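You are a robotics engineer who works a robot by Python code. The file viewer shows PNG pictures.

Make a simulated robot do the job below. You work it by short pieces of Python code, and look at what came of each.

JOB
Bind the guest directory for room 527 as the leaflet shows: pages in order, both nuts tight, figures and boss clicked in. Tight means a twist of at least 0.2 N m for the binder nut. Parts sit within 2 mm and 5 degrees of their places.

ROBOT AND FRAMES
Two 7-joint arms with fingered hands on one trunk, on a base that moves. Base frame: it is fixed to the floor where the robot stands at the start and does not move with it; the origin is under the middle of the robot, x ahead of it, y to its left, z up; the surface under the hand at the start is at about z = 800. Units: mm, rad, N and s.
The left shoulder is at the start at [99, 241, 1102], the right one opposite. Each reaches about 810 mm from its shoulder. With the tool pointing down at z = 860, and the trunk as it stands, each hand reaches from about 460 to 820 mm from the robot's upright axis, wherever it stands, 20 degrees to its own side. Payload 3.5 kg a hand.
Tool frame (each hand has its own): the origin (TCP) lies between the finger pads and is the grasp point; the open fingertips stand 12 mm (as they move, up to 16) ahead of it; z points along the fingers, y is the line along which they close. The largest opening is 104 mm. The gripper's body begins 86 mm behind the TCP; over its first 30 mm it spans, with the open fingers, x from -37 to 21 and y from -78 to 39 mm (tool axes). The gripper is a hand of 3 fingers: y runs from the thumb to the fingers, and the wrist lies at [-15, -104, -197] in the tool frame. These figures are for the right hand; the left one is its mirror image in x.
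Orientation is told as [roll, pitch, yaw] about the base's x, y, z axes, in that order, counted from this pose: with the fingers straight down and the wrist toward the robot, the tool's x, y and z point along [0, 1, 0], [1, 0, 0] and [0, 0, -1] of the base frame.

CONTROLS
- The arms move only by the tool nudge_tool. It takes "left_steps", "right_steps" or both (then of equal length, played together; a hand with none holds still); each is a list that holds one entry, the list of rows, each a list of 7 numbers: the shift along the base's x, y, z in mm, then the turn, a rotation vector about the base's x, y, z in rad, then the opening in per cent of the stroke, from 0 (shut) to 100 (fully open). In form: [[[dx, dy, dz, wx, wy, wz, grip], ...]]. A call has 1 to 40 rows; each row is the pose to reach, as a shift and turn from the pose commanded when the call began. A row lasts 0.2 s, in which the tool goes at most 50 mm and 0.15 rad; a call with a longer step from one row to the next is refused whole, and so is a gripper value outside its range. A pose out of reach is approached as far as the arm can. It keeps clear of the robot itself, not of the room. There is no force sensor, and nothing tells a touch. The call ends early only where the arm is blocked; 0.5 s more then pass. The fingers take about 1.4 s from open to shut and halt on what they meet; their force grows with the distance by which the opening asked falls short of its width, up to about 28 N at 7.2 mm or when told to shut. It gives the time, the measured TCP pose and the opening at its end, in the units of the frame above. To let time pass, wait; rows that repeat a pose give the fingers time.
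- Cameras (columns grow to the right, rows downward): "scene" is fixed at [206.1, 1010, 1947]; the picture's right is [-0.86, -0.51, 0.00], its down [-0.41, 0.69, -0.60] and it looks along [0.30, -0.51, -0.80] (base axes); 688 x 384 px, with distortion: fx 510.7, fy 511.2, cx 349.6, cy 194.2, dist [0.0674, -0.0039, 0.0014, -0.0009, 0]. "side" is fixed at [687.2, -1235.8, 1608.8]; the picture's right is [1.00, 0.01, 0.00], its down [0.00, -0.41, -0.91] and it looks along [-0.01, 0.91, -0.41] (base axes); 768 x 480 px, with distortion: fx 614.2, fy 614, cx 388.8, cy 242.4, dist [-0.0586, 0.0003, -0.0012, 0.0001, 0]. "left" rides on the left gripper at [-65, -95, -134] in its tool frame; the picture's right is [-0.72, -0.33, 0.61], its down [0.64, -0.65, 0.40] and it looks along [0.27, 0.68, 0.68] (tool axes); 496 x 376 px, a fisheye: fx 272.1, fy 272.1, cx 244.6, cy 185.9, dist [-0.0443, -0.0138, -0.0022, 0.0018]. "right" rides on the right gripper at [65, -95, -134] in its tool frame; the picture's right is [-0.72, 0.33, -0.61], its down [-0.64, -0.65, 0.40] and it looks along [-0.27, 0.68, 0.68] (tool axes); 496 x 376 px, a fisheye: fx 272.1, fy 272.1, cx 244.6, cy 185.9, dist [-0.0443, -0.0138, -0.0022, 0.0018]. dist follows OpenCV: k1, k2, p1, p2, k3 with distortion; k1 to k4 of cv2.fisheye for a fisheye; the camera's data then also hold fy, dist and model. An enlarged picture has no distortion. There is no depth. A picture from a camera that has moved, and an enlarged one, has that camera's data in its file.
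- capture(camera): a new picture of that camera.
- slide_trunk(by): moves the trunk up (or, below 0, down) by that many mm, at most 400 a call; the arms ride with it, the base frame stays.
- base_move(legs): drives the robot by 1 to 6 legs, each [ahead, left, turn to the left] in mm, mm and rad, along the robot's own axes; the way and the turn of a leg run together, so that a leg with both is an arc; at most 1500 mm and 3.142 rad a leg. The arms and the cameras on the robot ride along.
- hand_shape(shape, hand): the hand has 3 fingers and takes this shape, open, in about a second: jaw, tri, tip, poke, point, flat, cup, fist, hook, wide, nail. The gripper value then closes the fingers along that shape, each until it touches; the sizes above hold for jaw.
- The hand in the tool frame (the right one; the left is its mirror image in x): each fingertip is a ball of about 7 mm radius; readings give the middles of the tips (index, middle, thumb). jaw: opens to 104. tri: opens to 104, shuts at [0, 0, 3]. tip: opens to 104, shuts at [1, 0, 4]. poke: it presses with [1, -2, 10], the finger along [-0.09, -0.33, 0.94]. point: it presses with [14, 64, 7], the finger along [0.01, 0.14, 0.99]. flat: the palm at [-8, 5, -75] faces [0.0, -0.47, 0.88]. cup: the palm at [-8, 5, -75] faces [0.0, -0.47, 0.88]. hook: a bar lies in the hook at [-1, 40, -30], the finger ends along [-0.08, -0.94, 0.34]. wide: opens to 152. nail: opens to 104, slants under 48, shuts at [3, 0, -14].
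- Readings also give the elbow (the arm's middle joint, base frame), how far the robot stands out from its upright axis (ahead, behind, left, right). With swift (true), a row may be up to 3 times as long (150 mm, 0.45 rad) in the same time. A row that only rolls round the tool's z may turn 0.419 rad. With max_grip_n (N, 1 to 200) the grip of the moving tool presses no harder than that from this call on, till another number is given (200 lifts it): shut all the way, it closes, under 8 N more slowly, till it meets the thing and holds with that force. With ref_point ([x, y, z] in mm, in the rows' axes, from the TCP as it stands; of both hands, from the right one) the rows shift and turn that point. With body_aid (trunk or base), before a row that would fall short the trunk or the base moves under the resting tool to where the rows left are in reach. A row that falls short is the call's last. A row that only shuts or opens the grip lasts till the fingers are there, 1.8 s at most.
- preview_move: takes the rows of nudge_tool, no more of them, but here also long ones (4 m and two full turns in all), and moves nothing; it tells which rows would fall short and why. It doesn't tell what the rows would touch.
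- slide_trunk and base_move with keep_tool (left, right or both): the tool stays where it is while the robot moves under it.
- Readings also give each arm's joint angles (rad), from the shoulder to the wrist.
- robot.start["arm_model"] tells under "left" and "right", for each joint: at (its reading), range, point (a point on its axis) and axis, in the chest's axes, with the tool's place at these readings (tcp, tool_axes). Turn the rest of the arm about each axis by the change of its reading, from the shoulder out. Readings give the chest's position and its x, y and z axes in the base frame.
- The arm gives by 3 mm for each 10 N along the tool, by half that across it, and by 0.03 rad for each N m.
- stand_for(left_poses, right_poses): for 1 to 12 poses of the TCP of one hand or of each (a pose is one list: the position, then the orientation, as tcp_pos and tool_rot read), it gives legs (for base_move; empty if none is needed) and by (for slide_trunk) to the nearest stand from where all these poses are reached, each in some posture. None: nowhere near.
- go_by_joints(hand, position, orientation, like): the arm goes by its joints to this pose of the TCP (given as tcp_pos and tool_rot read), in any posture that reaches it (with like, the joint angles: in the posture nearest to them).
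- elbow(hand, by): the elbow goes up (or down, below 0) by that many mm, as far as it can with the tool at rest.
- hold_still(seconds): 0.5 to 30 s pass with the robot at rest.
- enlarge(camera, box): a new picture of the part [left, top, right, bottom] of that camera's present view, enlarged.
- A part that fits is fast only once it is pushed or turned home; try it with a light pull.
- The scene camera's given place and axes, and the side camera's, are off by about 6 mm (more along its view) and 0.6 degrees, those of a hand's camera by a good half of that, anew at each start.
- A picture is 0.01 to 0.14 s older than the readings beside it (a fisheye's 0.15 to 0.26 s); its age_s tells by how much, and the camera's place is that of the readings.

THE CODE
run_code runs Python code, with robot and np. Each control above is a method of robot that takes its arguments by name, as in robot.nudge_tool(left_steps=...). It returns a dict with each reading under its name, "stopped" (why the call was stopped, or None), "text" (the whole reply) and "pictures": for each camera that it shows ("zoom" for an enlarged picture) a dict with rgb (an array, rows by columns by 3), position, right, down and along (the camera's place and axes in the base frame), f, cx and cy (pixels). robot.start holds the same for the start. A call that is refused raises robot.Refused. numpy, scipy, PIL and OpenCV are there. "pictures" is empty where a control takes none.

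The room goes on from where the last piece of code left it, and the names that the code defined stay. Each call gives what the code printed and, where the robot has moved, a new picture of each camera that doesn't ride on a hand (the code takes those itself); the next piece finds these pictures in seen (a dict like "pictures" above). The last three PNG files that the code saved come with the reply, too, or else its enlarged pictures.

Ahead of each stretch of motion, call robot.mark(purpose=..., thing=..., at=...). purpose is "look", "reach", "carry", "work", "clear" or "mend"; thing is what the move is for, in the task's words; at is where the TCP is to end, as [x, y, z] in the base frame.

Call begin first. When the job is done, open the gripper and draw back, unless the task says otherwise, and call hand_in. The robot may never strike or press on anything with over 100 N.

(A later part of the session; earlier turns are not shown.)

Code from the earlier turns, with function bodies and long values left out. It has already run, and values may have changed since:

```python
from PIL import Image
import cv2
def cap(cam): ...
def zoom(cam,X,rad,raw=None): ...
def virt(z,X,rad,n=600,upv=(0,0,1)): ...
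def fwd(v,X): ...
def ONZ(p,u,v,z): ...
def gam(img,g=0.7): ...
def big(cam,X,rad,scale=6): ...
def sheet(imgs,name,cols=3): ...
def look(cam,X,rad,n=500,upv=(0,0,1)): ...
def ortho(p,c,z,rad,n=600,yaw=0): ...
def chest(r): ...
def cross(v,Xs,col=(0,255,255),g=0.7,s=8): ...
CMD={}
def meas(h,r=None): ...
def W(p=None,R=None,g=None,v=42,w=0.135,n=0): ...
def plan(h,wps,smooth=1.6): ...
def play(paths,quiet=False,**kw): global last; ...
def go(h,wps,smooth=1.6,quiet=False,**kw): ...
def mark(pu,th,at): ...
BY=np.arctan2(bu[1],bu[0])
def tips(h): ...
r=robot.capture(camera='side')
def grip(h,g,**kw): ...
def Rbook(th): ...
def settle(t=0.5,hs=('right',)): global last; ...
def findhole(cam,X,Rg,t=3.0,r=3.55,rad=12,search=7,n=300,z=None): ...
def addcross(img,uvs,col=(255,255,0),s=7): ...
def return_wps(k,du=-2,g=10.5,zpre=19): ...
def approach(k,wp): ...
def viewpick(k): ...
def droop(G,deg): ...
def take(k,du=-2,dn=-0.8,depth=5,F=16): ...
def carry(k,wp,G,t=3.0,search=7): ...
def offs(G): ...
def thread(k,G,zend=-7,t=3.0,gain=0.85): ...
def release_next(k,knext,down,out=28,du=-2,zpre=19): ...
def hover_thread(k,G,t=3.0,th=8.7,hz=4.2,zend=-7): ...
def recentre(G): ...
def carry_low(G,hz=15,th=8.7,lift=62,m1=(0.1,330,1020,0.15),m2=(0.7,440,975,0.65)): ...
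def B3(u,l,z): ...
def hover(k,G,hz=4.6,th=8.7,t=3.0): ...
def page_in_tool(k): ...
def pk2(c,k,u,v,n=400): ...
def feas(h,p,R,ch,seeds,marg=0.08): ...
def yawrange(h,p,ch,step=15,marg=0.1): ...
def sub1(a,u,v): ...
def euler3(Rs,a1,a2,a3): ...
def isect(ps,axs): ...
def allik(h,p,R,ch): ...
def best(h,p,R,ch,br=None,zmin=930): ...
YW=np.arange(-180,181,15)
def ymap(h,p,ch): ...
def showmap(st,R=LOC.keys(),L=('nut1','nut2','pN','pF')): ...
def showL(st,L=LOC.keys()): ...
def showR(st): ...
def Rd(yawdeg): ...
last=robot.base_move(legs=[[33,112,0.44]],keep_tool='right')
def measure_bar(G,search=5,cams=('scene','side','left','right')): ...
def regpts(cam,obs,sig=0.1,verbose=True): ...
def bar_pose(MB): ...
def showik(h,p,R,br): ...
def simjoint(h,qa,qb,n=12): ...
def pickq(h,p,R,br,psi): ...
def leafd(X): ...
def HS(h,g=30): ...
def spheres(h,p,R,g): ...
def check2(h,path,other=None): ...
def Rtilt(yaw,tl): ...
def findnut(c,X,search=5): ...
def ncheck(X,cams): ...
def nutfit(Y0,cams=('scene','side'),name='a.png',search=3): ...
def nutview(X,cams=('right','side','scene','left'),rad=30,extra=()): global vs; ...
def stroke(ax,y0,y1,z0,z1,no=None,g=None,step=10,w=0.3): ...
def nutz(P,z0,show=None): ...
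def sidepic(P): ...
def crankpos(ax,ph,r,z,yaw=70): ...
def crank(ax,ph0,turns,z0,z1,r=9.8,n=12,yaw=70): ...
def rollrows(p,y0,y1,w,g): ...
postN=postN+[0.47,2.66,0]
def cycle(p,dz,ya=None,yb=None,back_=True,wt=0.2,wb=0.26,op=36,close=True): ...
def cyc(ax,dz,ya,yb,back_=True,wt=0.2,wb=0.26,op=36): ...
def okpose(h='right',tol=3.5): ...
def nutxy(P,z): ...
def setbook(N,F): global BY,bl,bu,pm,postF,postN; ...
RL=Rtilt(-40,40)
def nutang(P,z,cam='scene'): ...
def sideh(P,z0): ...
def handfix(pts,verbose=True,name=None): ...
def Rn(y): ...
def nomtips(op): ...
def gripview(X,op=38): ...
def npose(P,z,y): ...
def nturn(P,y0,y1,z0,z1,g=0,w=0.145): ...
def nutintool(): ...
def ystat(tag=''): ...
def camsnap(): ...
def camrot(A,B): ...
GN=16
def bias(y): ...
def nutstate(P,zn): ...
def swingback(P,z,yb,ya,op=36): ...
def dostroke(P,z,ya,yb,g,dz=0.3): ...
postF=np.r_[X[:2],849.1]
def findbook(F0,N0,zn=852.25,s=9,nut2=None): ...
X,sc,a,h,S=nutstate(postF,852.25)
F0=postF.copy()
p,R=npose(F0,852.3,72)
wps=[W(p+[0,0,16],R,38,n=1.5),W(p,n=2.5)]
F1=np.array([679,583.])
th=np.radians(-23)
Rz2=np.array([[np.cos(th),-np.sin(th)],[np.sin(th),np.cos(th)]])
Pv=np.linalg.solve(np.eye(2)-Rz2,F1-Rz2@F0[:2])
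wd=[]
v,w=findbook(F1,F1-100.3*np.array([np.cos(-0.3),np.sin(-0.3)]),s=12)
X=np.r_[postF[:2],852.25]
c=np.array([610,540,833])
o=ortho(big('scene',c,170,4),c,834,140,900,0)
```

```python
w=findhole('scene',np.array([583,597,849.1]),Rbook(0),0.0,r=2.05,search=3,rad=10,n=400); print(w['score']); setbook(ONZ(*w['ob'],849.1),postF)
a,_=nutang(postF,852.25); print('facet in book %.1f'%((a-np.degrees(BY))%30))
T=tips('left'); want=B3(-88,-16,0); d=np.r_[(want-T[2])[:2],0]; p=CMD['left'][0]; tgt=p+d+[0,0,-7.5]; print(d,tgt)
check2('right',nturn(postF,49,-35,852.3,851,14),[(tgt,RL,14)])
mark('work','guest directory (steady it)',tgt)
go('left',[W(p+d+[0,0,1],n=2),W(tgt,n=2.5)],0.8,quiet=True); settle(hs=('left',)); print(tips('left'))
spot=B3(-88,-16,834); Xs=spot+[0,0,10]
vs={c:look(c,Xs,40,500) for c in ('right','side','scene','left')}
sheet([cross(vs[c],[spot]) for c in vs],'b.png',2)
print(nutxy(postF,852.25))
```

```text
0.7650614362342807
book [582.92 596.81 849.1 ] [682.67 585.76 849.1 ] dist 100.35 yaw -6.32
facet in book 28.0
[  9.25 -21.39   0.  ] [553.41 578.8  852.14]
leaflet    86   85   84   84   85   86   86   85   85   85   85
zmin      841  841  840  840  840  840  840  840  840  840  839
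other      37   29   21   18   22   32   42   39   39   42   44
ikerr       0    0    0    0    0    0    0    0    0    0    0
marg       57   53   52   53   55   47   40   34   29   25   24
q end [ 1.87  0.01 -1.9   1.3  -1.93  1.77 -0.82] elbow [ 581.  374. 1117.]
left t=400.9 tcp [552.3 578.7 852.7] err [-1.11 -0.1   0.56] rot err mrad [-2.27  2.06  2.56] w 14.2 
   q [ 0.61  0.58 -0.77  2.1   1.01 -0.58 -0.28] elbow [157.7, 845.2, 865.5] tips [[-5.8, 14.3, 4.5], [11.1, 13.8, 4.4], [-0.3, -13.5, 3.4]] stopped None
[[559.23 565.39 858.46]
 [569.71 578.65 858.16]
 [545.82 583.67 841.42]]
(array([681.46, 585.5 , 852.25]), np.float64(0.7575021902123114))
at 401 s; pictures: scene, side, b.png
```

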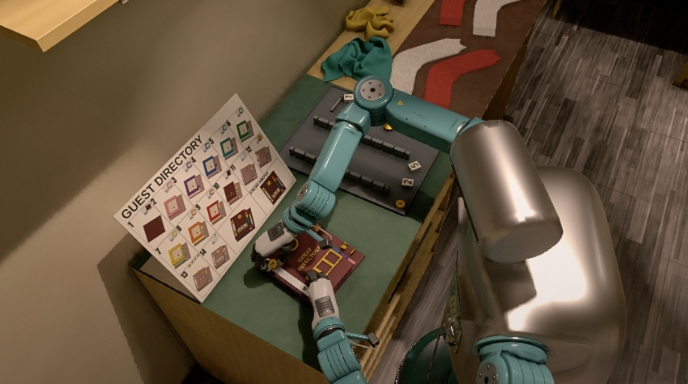

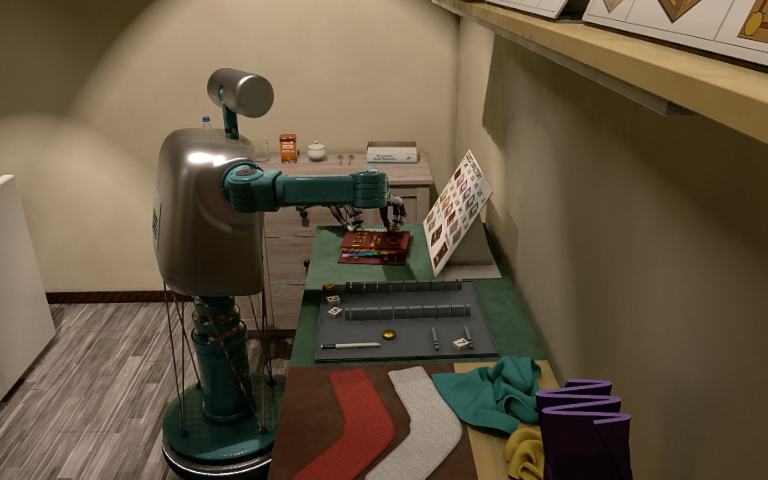

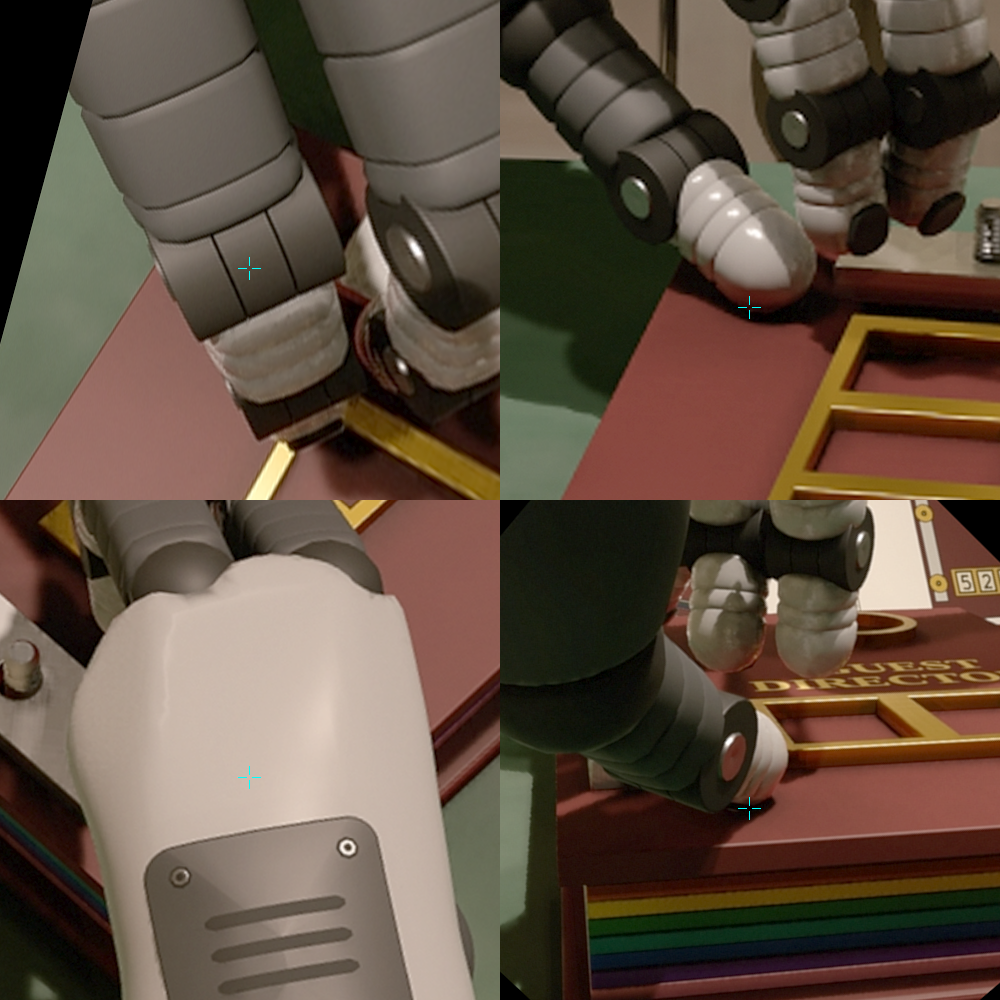

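```python
def facets(P,z=852.25,cams=('scene','right')):
    o=[];ims=[]
    for c in cams:
        v=findhole(c,np.r_[P[:2],z],Rbook(0),0.0,r=3.3,search=4,rad=15,n=450); Y=ONZ(*v['ob'],z); a,vv=nutang(Y,z,c); o.append(a)
        k=np.radians(a+15+30*np.arange(12)); ims.append(addcross(gam(vv['rgb'],0.7),fwd(vv,Y+13*np.c_[np.cos(k),np.sin(k),0*k]),(0,255,255),3))
        if c=='scene': Ys=Y
    print('   facets',o,'at',Ys[:2].round(2)); return o,ims,Ys
o0,im0,Ys=facets(postF); postF=np.r_[Ys[:2],849.1]
mark('work','binder nut (far post)',npose(postF,852.2,36)[0])
play({'right':nturn(postF,49,36,852.3,852.2,GN,w=0.1)},quiet=True); settle(hs=()); ystat('turned')
o1,im1,Ys=facets(postF); sheet(im0+im1,'a.png',2); gripview(Ys,18)
```

```text
facets [21.7, 20.5] at [681.45 585.51]
turned t 402.8 err [-0.3 -0.8  1.8] yawerr 5.9 w 18.3 [[5.4, 16.0, 3.9], [-11.6, 16.9, 4.1], [-0.9, -17.1, 1.7]]
   facets [9.1, 22.9] at [682.86 586.72]
at 404 s; pictures: scene, side, a.png, b.png
```

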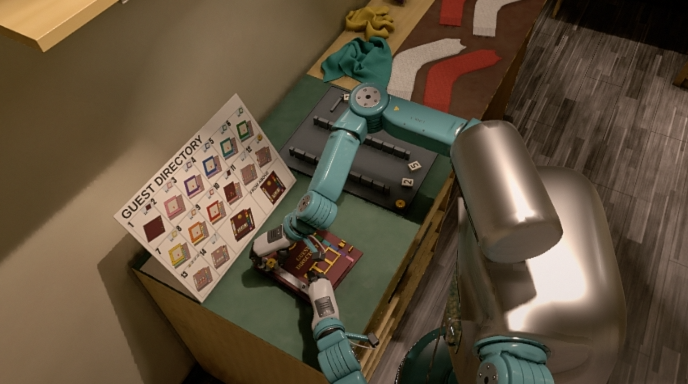

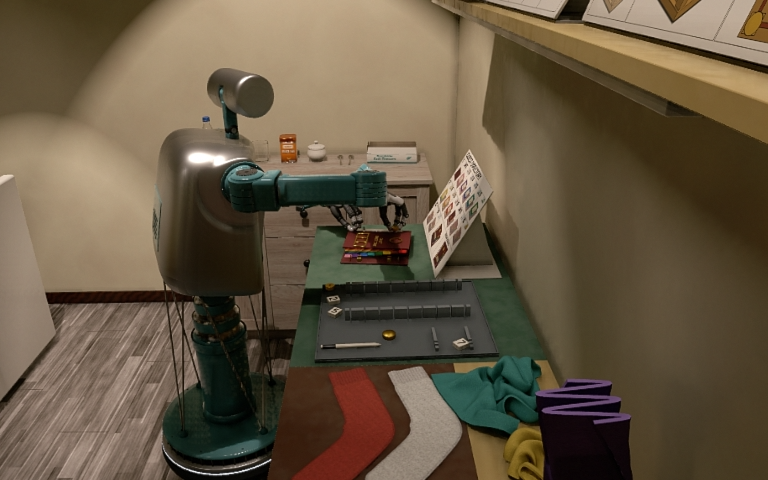

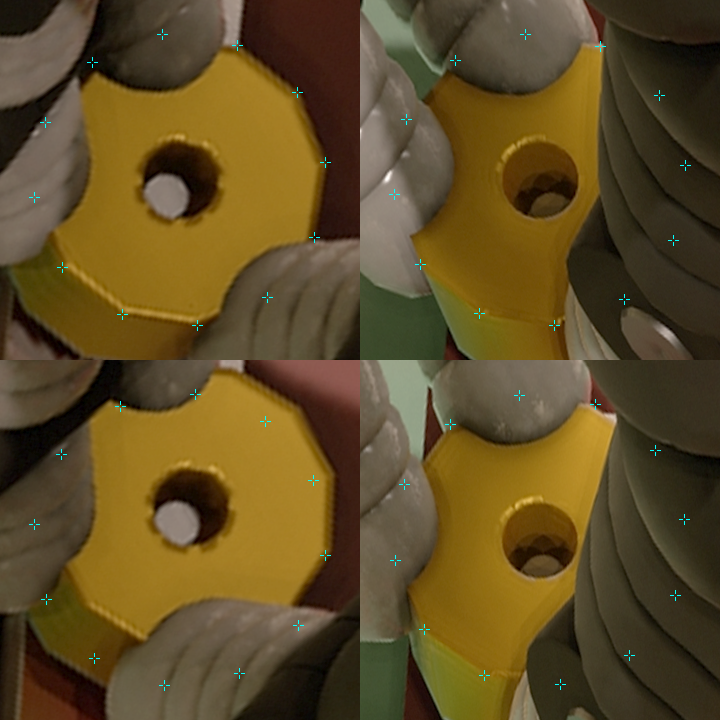

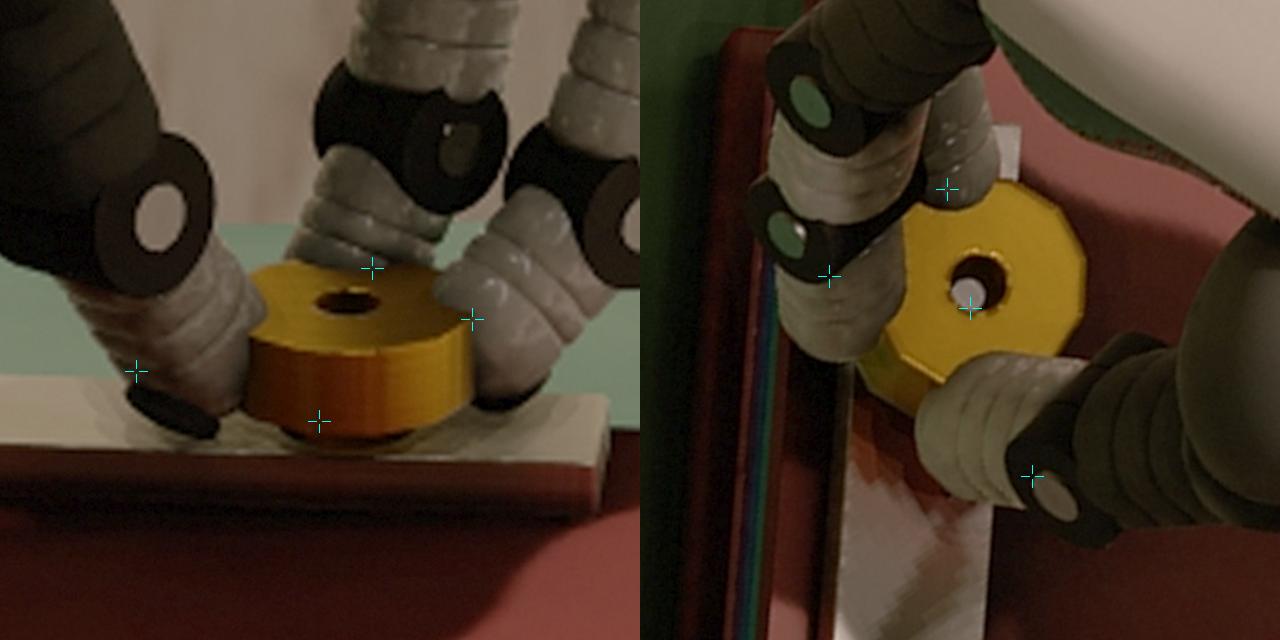

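```python
ims=[]
for k in range(3):
    r=robot.capture(camera='right'); print(r['time'],r['right_grip_width'],r['right_fingertips'],r['right_tcp_pos'],'| left',r['left_fingertips'][2],r['left_tcp_pos'])
    ims.append(cv2.resize(r['pictures']['right']['rgb'][170:290,180:300],(480,480),interpolation=cv2.INTER_CUBIC))
sheet([gam(i,0.7) for i in ims],'a.png',3); last=r
X,sc=nutxy([685,586],852.25); print(X,sc); gripview(X,18); print(robot.capture(camera='side')['time'])
```

```text
Traceback (most recent call last):
  File "code138", line 3, in <module>
    r=robot.capture(camera='right'); print(r['time'],r['right_grip_width'],r['right_fingertips'],r['right_tcp_pos'],'| left',r['left_fingertips'][2],r['left_tcp_pos'])
                                           ~^^^^^^^^
KeyError: 'time'
at 404 s; pictures: none, as the robot has not moved
```

```python
settle(hs=()); ystat('rest'); print(last['left_fingertips'],meas('left')[0]-CMD['left'][0])
X,sc=nutxy([685,586],852.25); print(X,sc)
T=tips('right'); sheet([cross(look('side',np.r_[X[:2],850],32,640),list(T)+[np.r_[X[:2],839]]),cross(ortho(zoom('scene',X,50),X,849,38,640,0),list(T)+[X])],'b.png',2)
Image.fromarray(cross(look('right',X,40,800),list(T))).save('c.png')
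```

```text
rest t 404.2 err [ 1.  -0.8  0.9] yawerr 5.8 w 14.4 [[7.5, 12.8, 4.9], [-11.9, 15.5, 5.1], [0.5, -14.6, 2.3]]
[[-5.8, 14.3, 4.5], [11.1, 13.8, 4.4], [0.1, -12.7, 2.0]] [-2.51  0.5   1.46]
[687.06 584.98 852.25] 0.7651718220227777
at 407 s; pictures: scene, side, b.png, c.png
```

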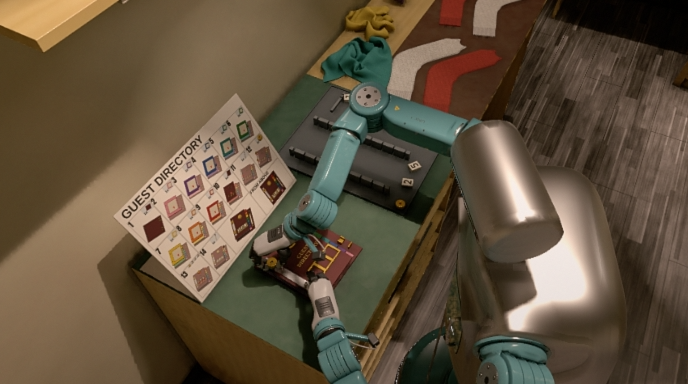

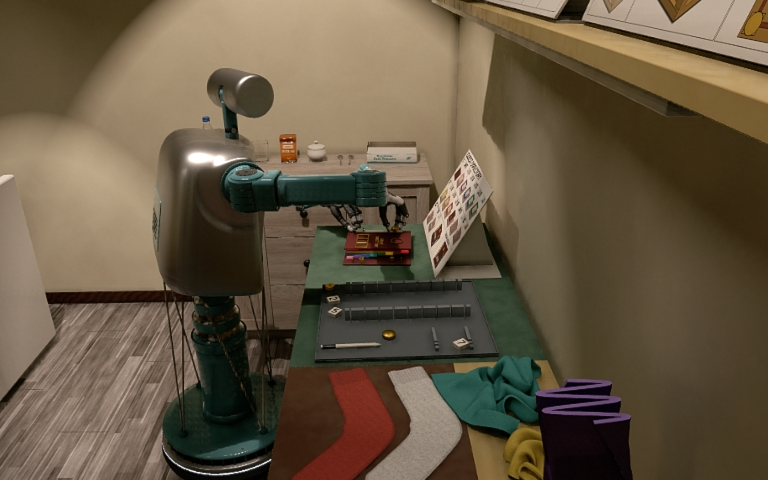

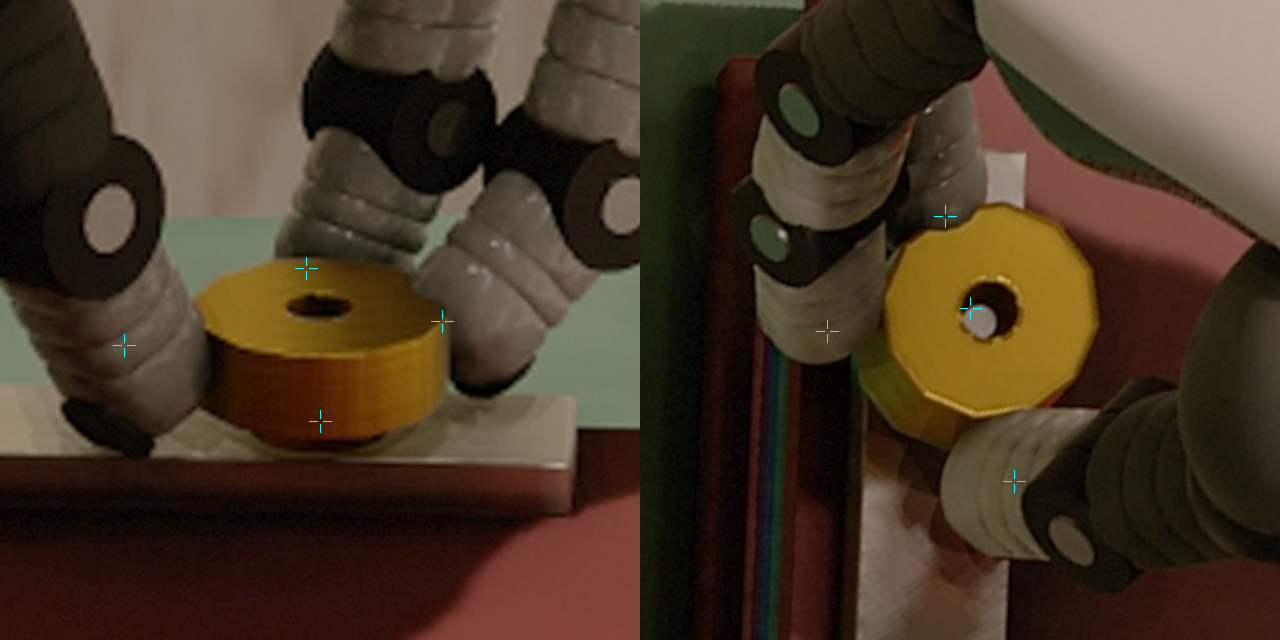

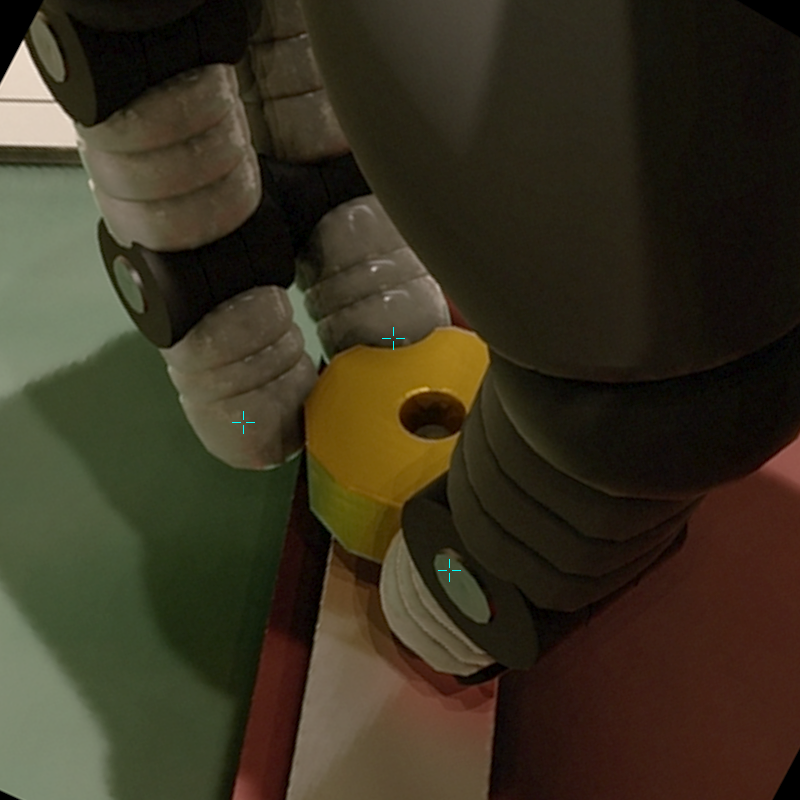

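```python
p=CMD['left'][0]
mark('mend','guest directory (left hand off)',p+[0,0,18])
go('left',[W(p+[0,0,18],n=1)],0.5,quiet=True); settle(0.6,hs=('left',)); ystat('rest')
v,w=findbook([688,584],[588,586],s=10)
X=np.r_[postF[:2],852.25]; o1,im1,Ys=facets(postF); print('facet in book %.1f'%((o1[0]-np.degrees(BY))%30)); gripview(X,18)
c=np.array([620,530,833]); o=ortho(big('scene',c,170,4),c,834,140,900,0); Image.fromarray(gam(o['rgb'],0.7)).save('a.png')
```

```text
left t=408.1 tcp [552.  580.2 868.7] err [-1.41  1.4  -1.44] rot err mrad [-0.4   3.11  1.21] w 14.1 
   q [ 0.63  0.57 -0.75  2.13  0.99 -0.62 -0.23] elbow [164.9, 846.7, 870.6] tips [[-5.8, 14.3, 4.5], [11.1, 13.8, 4.4], [0.7, -15.7, 3.5]] stopped None
rest t 408.1 err [ 1.1 -0.2  0.7] yawerr 5.9 w 14.8 [[6.3, 12.8, 3.2], [-11.0, 14.6, 4.7], [1.0, -11.6, 2.3]]
scores 0.83 0.70
book [587.14 583.98 849.1 ] [687.53 581.88 849.1 ] dist 100.41 yaw -1.20
   facets [15.3, 14.3] at [687.41 581.86]
facet in book 16.5
at 408 s; pictures: scene, side, b.png, a.png
```

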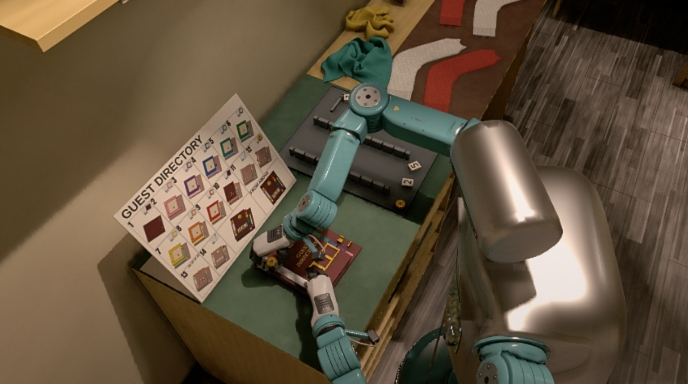

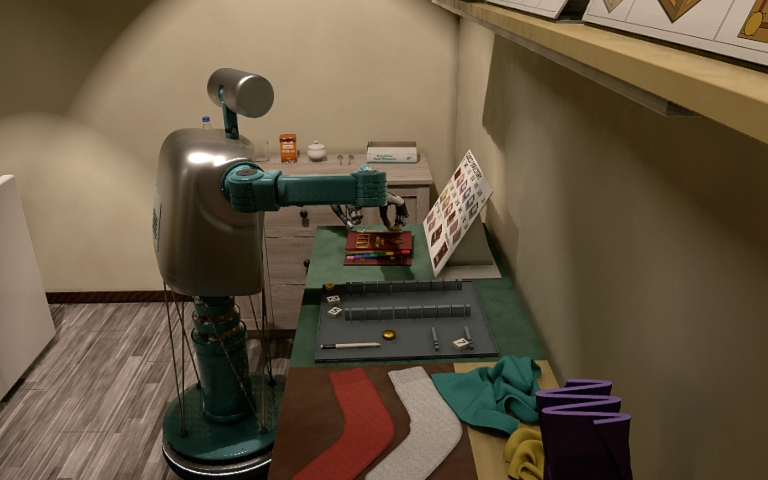

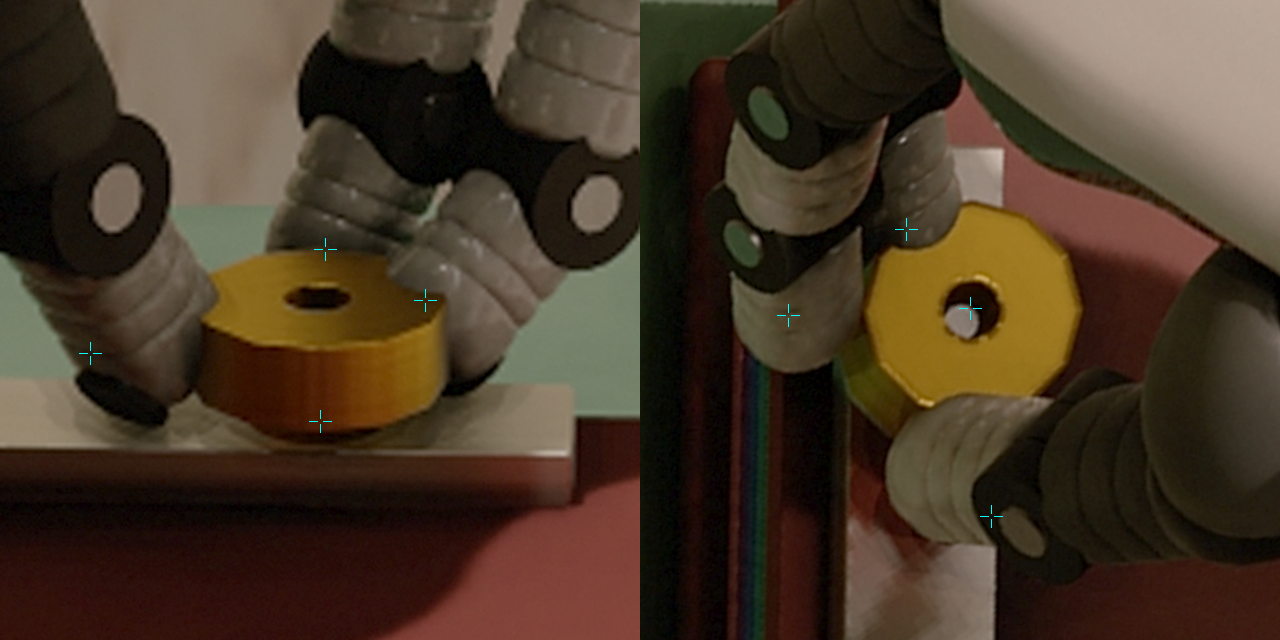

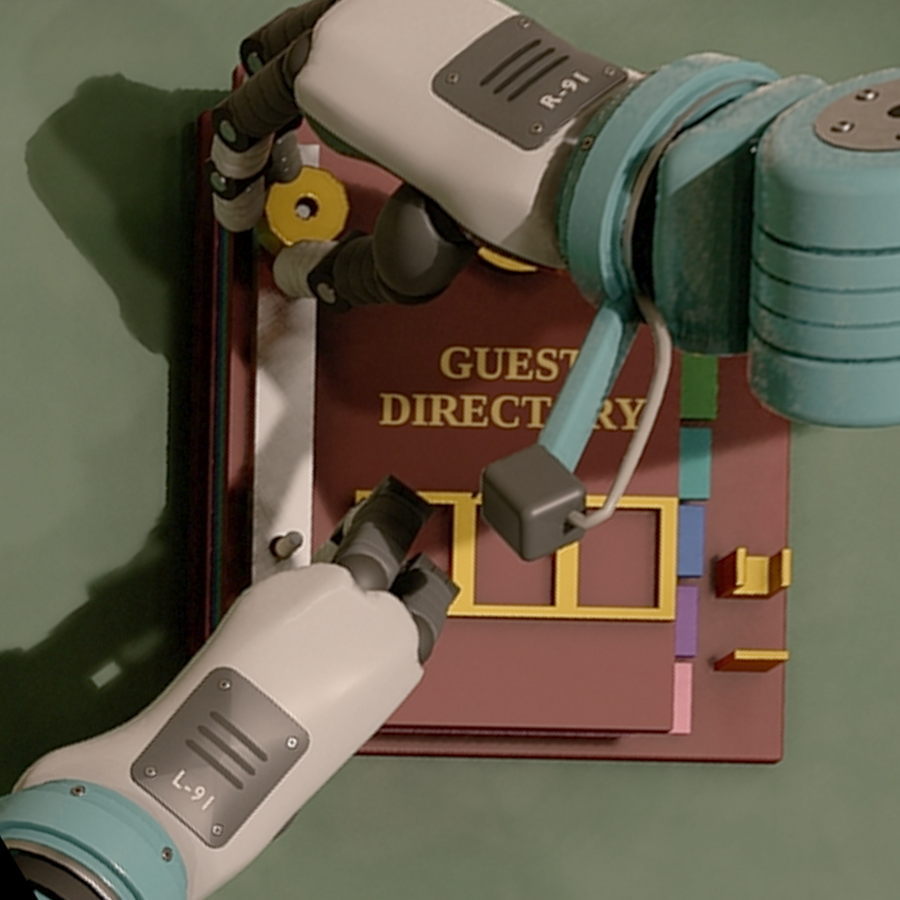

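```python
ims=[]
for k in range(3):
    settle(0.5,hs=()); ystat('rest'); r=cap('right'); X,sc=nutxy(postF,852.25); print('    ',X[:2],nutang(X,852.25)[0])
    ims.append(cross(look('side',np.r_[postF[:2],850],30,500),[np.r_[postF[:2],839]]))
    ims.append(cv2.resize(gam(robot.enlarge(camera='right',box=[185,180,295,290])['pictures']['zoom']['rgb'],0.7),(500,500)))
sheet(ims[0::2]+ims[1::2],'a.png',3)
```

```text
rest t 408.6 err [ 1.2 -0.1  0.8] yawerr 5.9 w 15.0 [[6.3, 12.8, 3.2], [-11.0, 14.6, 4.7], [1.0, -11.6, 2.3]]
     [687.4  581.85] 15.4
rest t 409.1 err [ 1.2 -0.1  0.8] yawerr 5.9 w 15.0 [[6.3, 12.8, 3.2], [-11.0, 14.6, 4.7], [1.0, -11.6, 2.3]]
     [687.4  581.85] 15.2
rest t 409.6 err [ 1.1 -0.1  0.8] yawerr 5.9 w 15.0 [[6.3, 12.8, 3.2], [-11.0, 14.6, 4.7], [1.0, -11.6, 2.3]]
     [687.38 581.84] 15.1
at 410 s; pictures: scene, side, a.png
```

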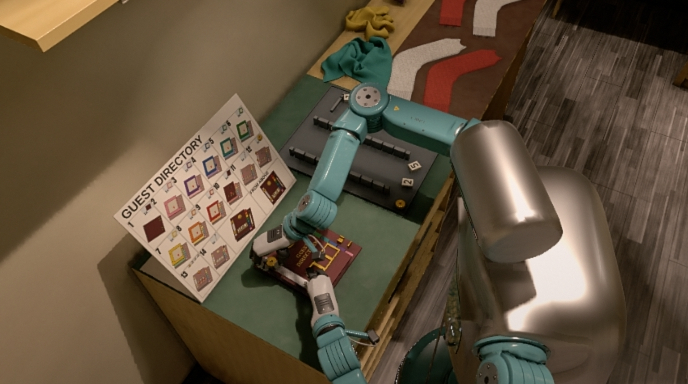

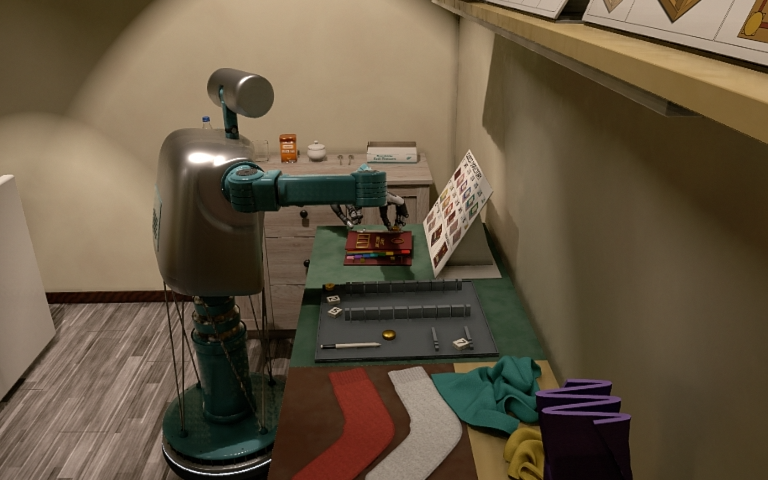

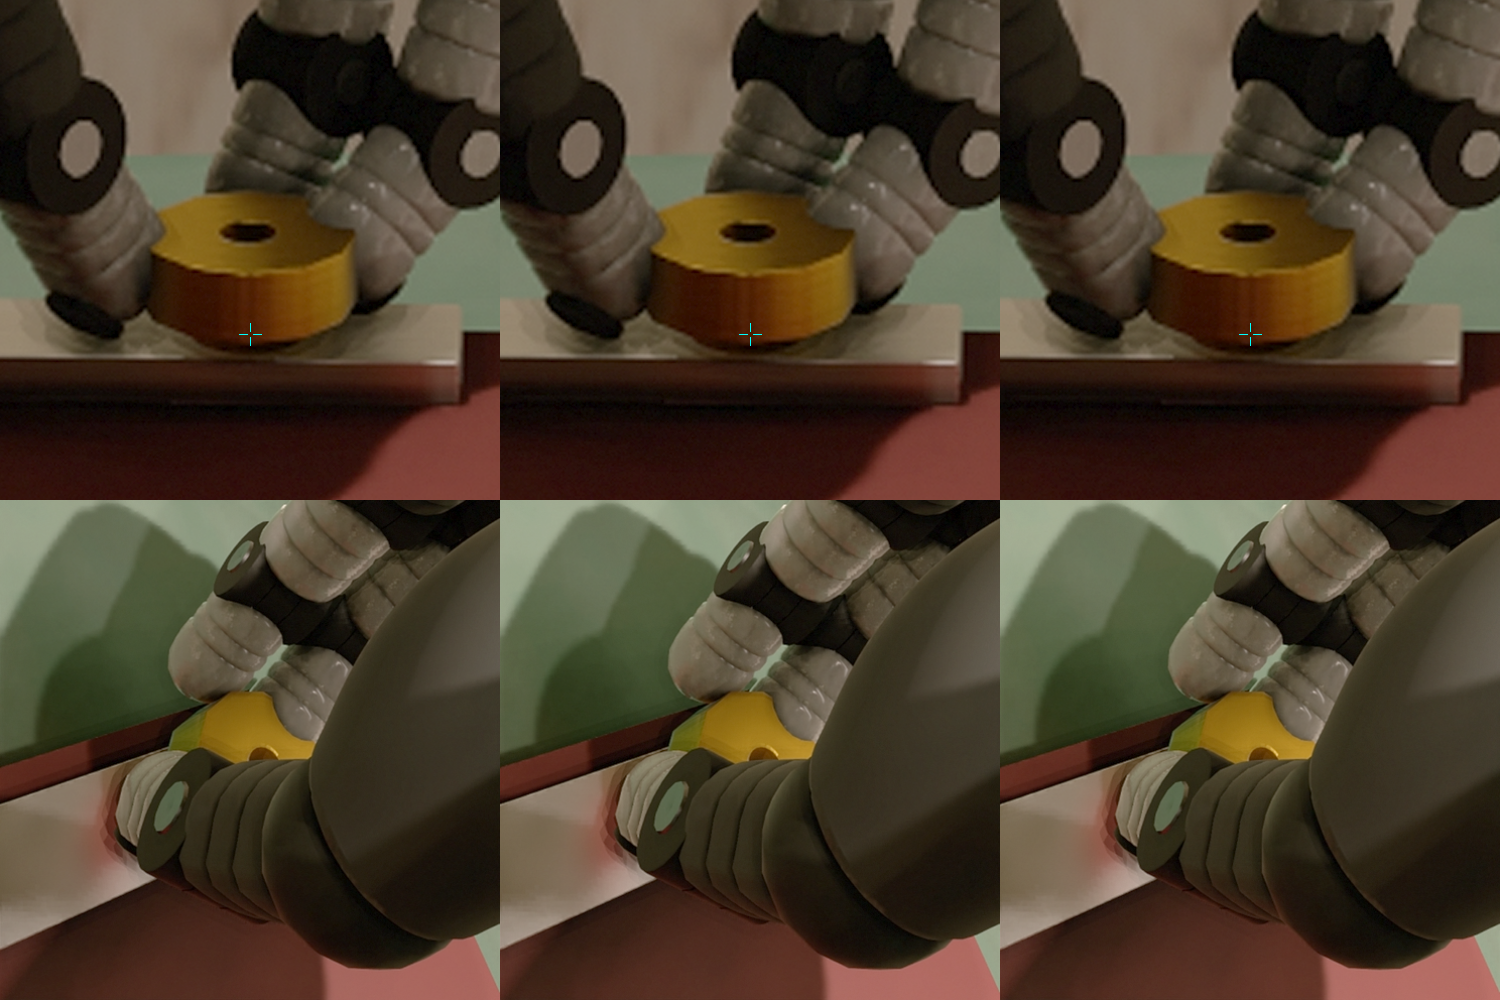

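```python
ch=chest(last); print(YW)
F=postF.copy()
for by in (-1,-9,-16):
    u_=np.array([np.cos(np.radians(by)),np.sin(np.radians(by)),0]); l_=np.cross([0,0,1],u_); m=F-50.15*u_
    print('book yaw',by)
    for n_,(u,l,z) in dict(near=(-50,0,853),clip=(0,-161,816),t5=(-49.6,-40,846),t7=(-49.6,-104,846)).items():
        P=m+u*u_+l*l_; P[2]=z; print('  %-5s'%n_,P[:2].round(),ymap('right',P,ch)[0])
for n_,P in dict(pen=(588,-37,816),nut1=(507,248,824),t2=(523,173,824),t5=(533,109,824),t7=(839,-37,824),boss=(672,6,820)).items(): print('  %-5s'%n_,'           ',ymap('right',np.array(P,float),ch)[0])
# edges of the book
X=B3(-60,15,815); v=virt(big('left',B3(-95,-20,815),70,5),B3(-95,-20,815),60,900,(0,0,1)); Image.fromarray(cross(v,[B3(-102,15.5,834),B3(-102,15.5,804),B3(-102,15.5,800),B3(-102,-40,804)])).save('a.png')
o=ortho(big('scene',B3(0,10,815),130,5),B3(0,0,815),804,115,900,BY); Image.fromarray(cross(o,[B3(u,15.5,804) for u in (-102,-50,0,50,102)])).save('b.png')
```

```text
[-180 -165 -150 -135 -120 -105  -90  -75  -60  -45  -30  -15    0   15   30   45   60   75   90  105  120  135  150  165  180]
book yaw -1
  near  [587. 584.] 5321111222345544451368765
  clip  [635. 422.] 5433333333322112222678755
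  t5    [587. 544.] 5433322233444333341368765
  t7    [586. 480.] 5543333333332111120357765
book yaw -9
  near  [589. 598.] 4321011122334555551368754
  clip  [613. 431.] 5443333333321111231567765
  t5    [583. 558.] 5432222233344433342268865
  t7    [573. 495.] 6543333334432111122256876
book yaw -16
  near  [591. 609.] 4210000112234555561367654
  clip  [595. 441.] 5444333333321111120457765
  t5    [581. 571.] 5432222223344443442268865
  t7    [563. 509.] 6543333334432211122156876
  pen               5555543222222333456666555
  nut1              222210............0012222
  t2                332110..........011233333
  t5                433210........01223445544
  t7                .....45666855773.........
  boss              4445555433344455677655444
at 410 s; pictures: a.png, b.png
```

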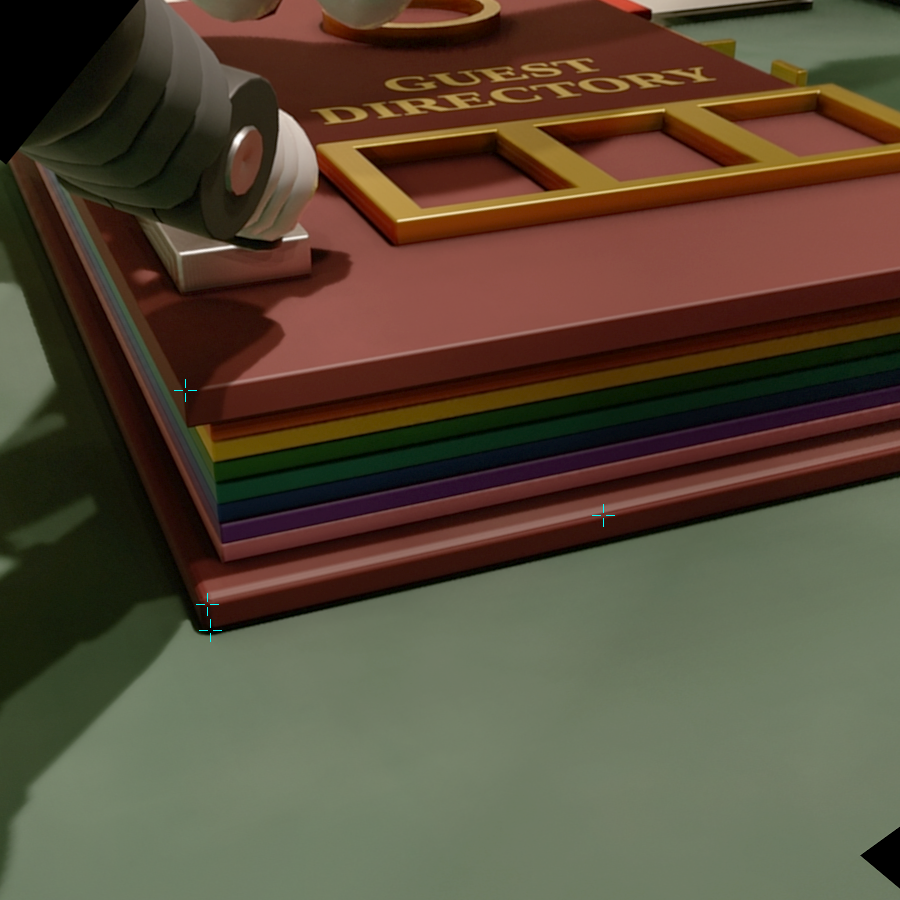

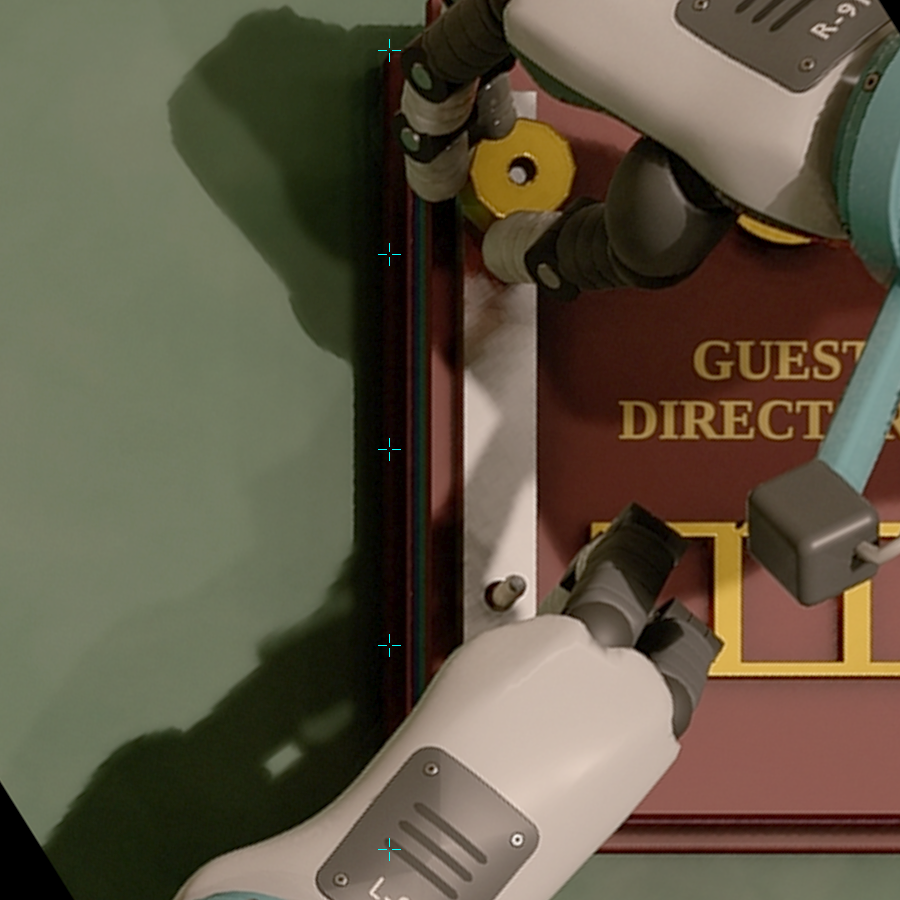

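```python
by=np.radians(-16); u_=np.array([np.cos(by),np.sin(by),0]); l_=np.cross([0,0,1],u_)
want=postF-140*u_+23.3*l_; want[2]=831.5
T=tips('left'); p=CMD['left'][0]; tgtL=p+(want-T[2]); print(want,tgtL)
wl=[W(np.r_[tgtL[:2]+[0,-10],p[2]],v=25),W(tgtL,v=14)]
pl_=plan('left',wl,1.2)
pR,RR=npose(postF,852.4,36); pr_=plan('right',[W(g=36,n=2.5),W(pR,RR,n=2)],0.6)
check2('left',pl_,pr_); check2('right',nturn(postF,72,-55,852.3,852.3,36),[(tgtL,RL,14)])
mark('reach','guest directory (stop beside the spine)',tgtL)
play({'left':pl_,'right':pr_},quiet=True); settle(hs=('left',)); print(tips('left')); ystat()
X,sc,a,h,S=nutstate(postF,852.25); print(nutz(X,852.25),'facet in book %.1f'%((a-np.degrees(BY))%30)); gripview(X,36)
Image.fromarray(cross(S,[np.r_[X[:2],852.25],np.r_[X[:2],839]])).save('c.png')
```

```text
[559.37 642.87 831.5 ] [567.88 634.66 845.79]
leaflet   218  212  206  201  197  196
zmin      851  851  848  840  830  826
other      16   23   35   47   58   63
ikerr       0    0    0    0    0    0
marg       40   44   48   51   54   55
q end [ 0.69  0.68 -0.77  1.97  1.39 -0.51 -0.56] elbow [159. 875. 892.]
leaflet    84   81   78   75   73   72   71   71   72   73   73   73   73   74   76   79   81
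zmin      840  840  840  840  840  840  840  840  840  840  840  840  840  840  840  840  840
other      80   85   86   76   63   51   43   37   32   33   39   49   49   50   52   55   56
ikerr       0    0    0    0    0    0    0    0    0    0    0    0    0    0    0    0    0
marg       48   68   65   58   54   52   53   55   50   43   37   32   28   24   20   17   15
q end [ 1.86 -0.11 -1.94  1.   -1.75  1.85 -0.69] elbow [ 561.  404. 1111.]
left t=412.4 tcp [567.2 636.7 845.6] err [-0.68  2.04 -0.19] rot err mrad [-0.4   3.11  2.21] w 14.1 
   q [ 0.69  0.69 -0.77  1.97  1.39 -0.51 -0.56] elbow [157.3, 875.2, 892.9] tips [[-5.8, 14.3, 4.5], [11.1, 13.8, 4.4], [0.7, -15.7, 3.5]] stopped None
[[574.13 623.37 851.33]
 [584.62 636.63 851.05]
 [560.11 643.5  832.85]]
 t 412.4 err [-0.9 -1.5 -0.4] yawerr 5.8 w 36.8 [[5.9, 26.0, 3.7], [-11.2, 26.1, 3.8], [0.8, -27.2, 2.4]]
   nut t 412.4 [687.3 581.8] score 0.76 facet 14.9 h 852.40
[687.15 581.78 852.47] facet in book 16.1
at 412 s; pictures: scene, side, b.png, c.png
```

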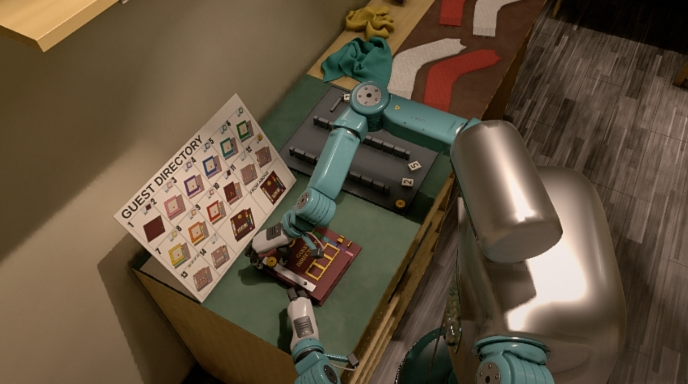

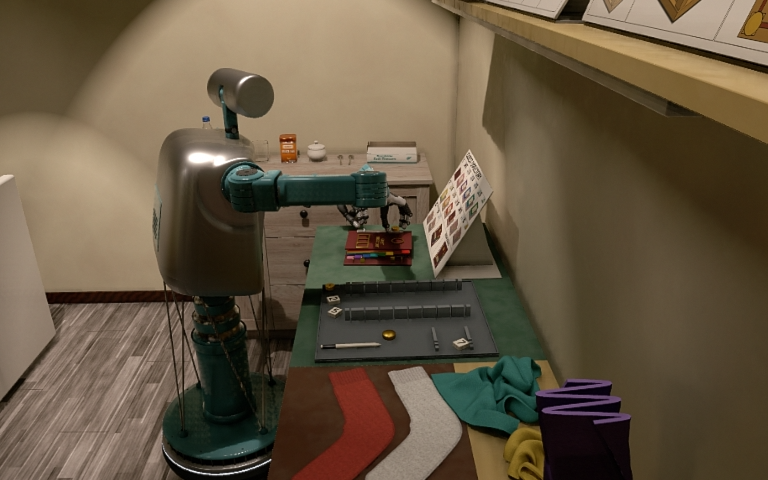

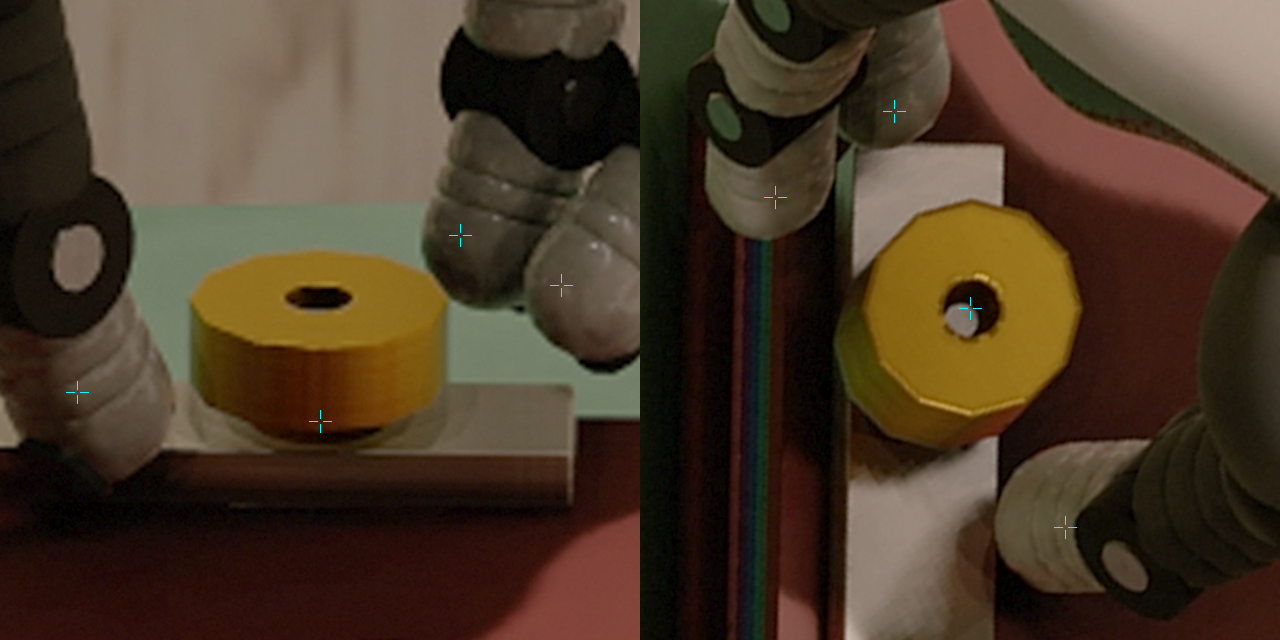

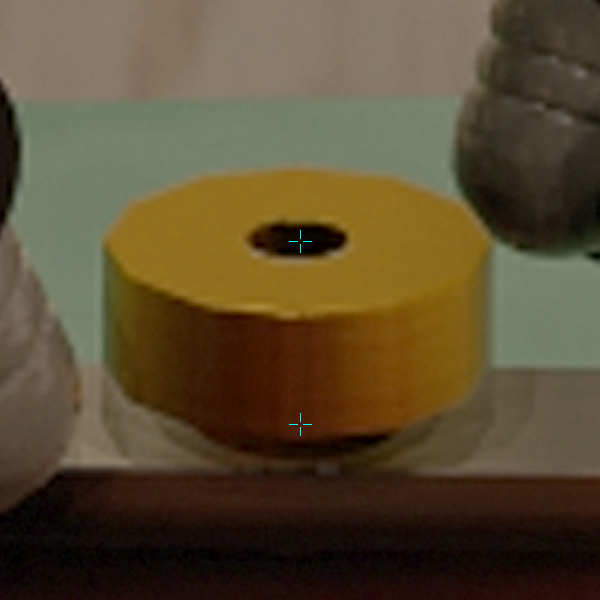

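```python
def edgepos():
    """book's spine edge near its near corner, as the left hand's camera sees it (feature shift on the cover plane)"""
    return zoom('left',np.array([545,560,834.]),45)
def bookshift(za,zb):
    c=np.array([550,560,834.]); va=ortho(za,c,834,30,300); zb2=dict(za); zb2['rgb']=cv2.resize(zb['rgb'],za['rgb'].shape[1::-1]); vb=ortho(zb2,c,834,30,300)
    ga,gb=[cv2.GaussianBlur(cv2.cvtColor(v['rgb'],cv2.COLOR_RGB2GRAY),(0,0),2).astype(np.float32) for v in (va,vb)]
    return np.abs(ga-gb).mean()
def npost(cam='side'):
    v=findhole(cam,postN,Rbook(0),0.0,r=2.05,search=8,rad=14,n=400); return ONZ(*v['ob'],849.1),v['score'],v
postF=np.r_[X[:2],849.1]
N0={c:npost(c) for c in ('scene','left')}; print({c:(N0[c][0].round(1),round(float(N0[c][1]),2)) for c in N0})
mark('work','binder nut (far post)',npose(postF,852.3,-54)[0])
p,R=npose(postF,852.4,36); play({'right':[(p,R,36),(p,R,0)]},max_grip_n=9,quiet=True)
y=36
for k in range(3):
    play({'right':nturn(postF,y,y-30,852.4,852.3,0)},quiet=True); y-=30; settle(hs=()); ystat('y %d'%y)
    N1={c:npost(c) for c in ('scene','left')}; print('   ',{c:((N1[c][0]-N0[c][0])[:2].round(1),round(float(N1[c][1]),2)) for c in N1}, nutintool())
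    if np.linalg.norm(N1['left'][0]-N0['left'][0])>3 or not 12<last['right_grip_width']<23: break
sheet([N0['left'][2]['show'],N1['left'][2]['show']],'a.png',2); gripview(np.r_[postF[:2],852.3],18); Image.fromarray(cross(look('right',postF,34,600),[postF])).save('c.png')
```

```text
{'scene': (array([587. , 583.8, 849.1]), 0.74), 'left': (array([592.9, 580.7, 849.1]), 0.71)}
y 6 t 416.0 err [1.2 0.6 1.4] yawerr 1.1 w 10.4 [[6.4, 7.3, 3.6], [-10.9, 12.1, 3.7], [0.8, -15.4, 2.6]]
    {'scene': (array([0. , 0.3]), 0.74), 'left': (array([-0.1,  0.1]), 0.69)} (array([-6.4, -1.5]), 2.1, 0.55)
at 416 s; pictures: scene, side, a.png, b.png, c.png
```

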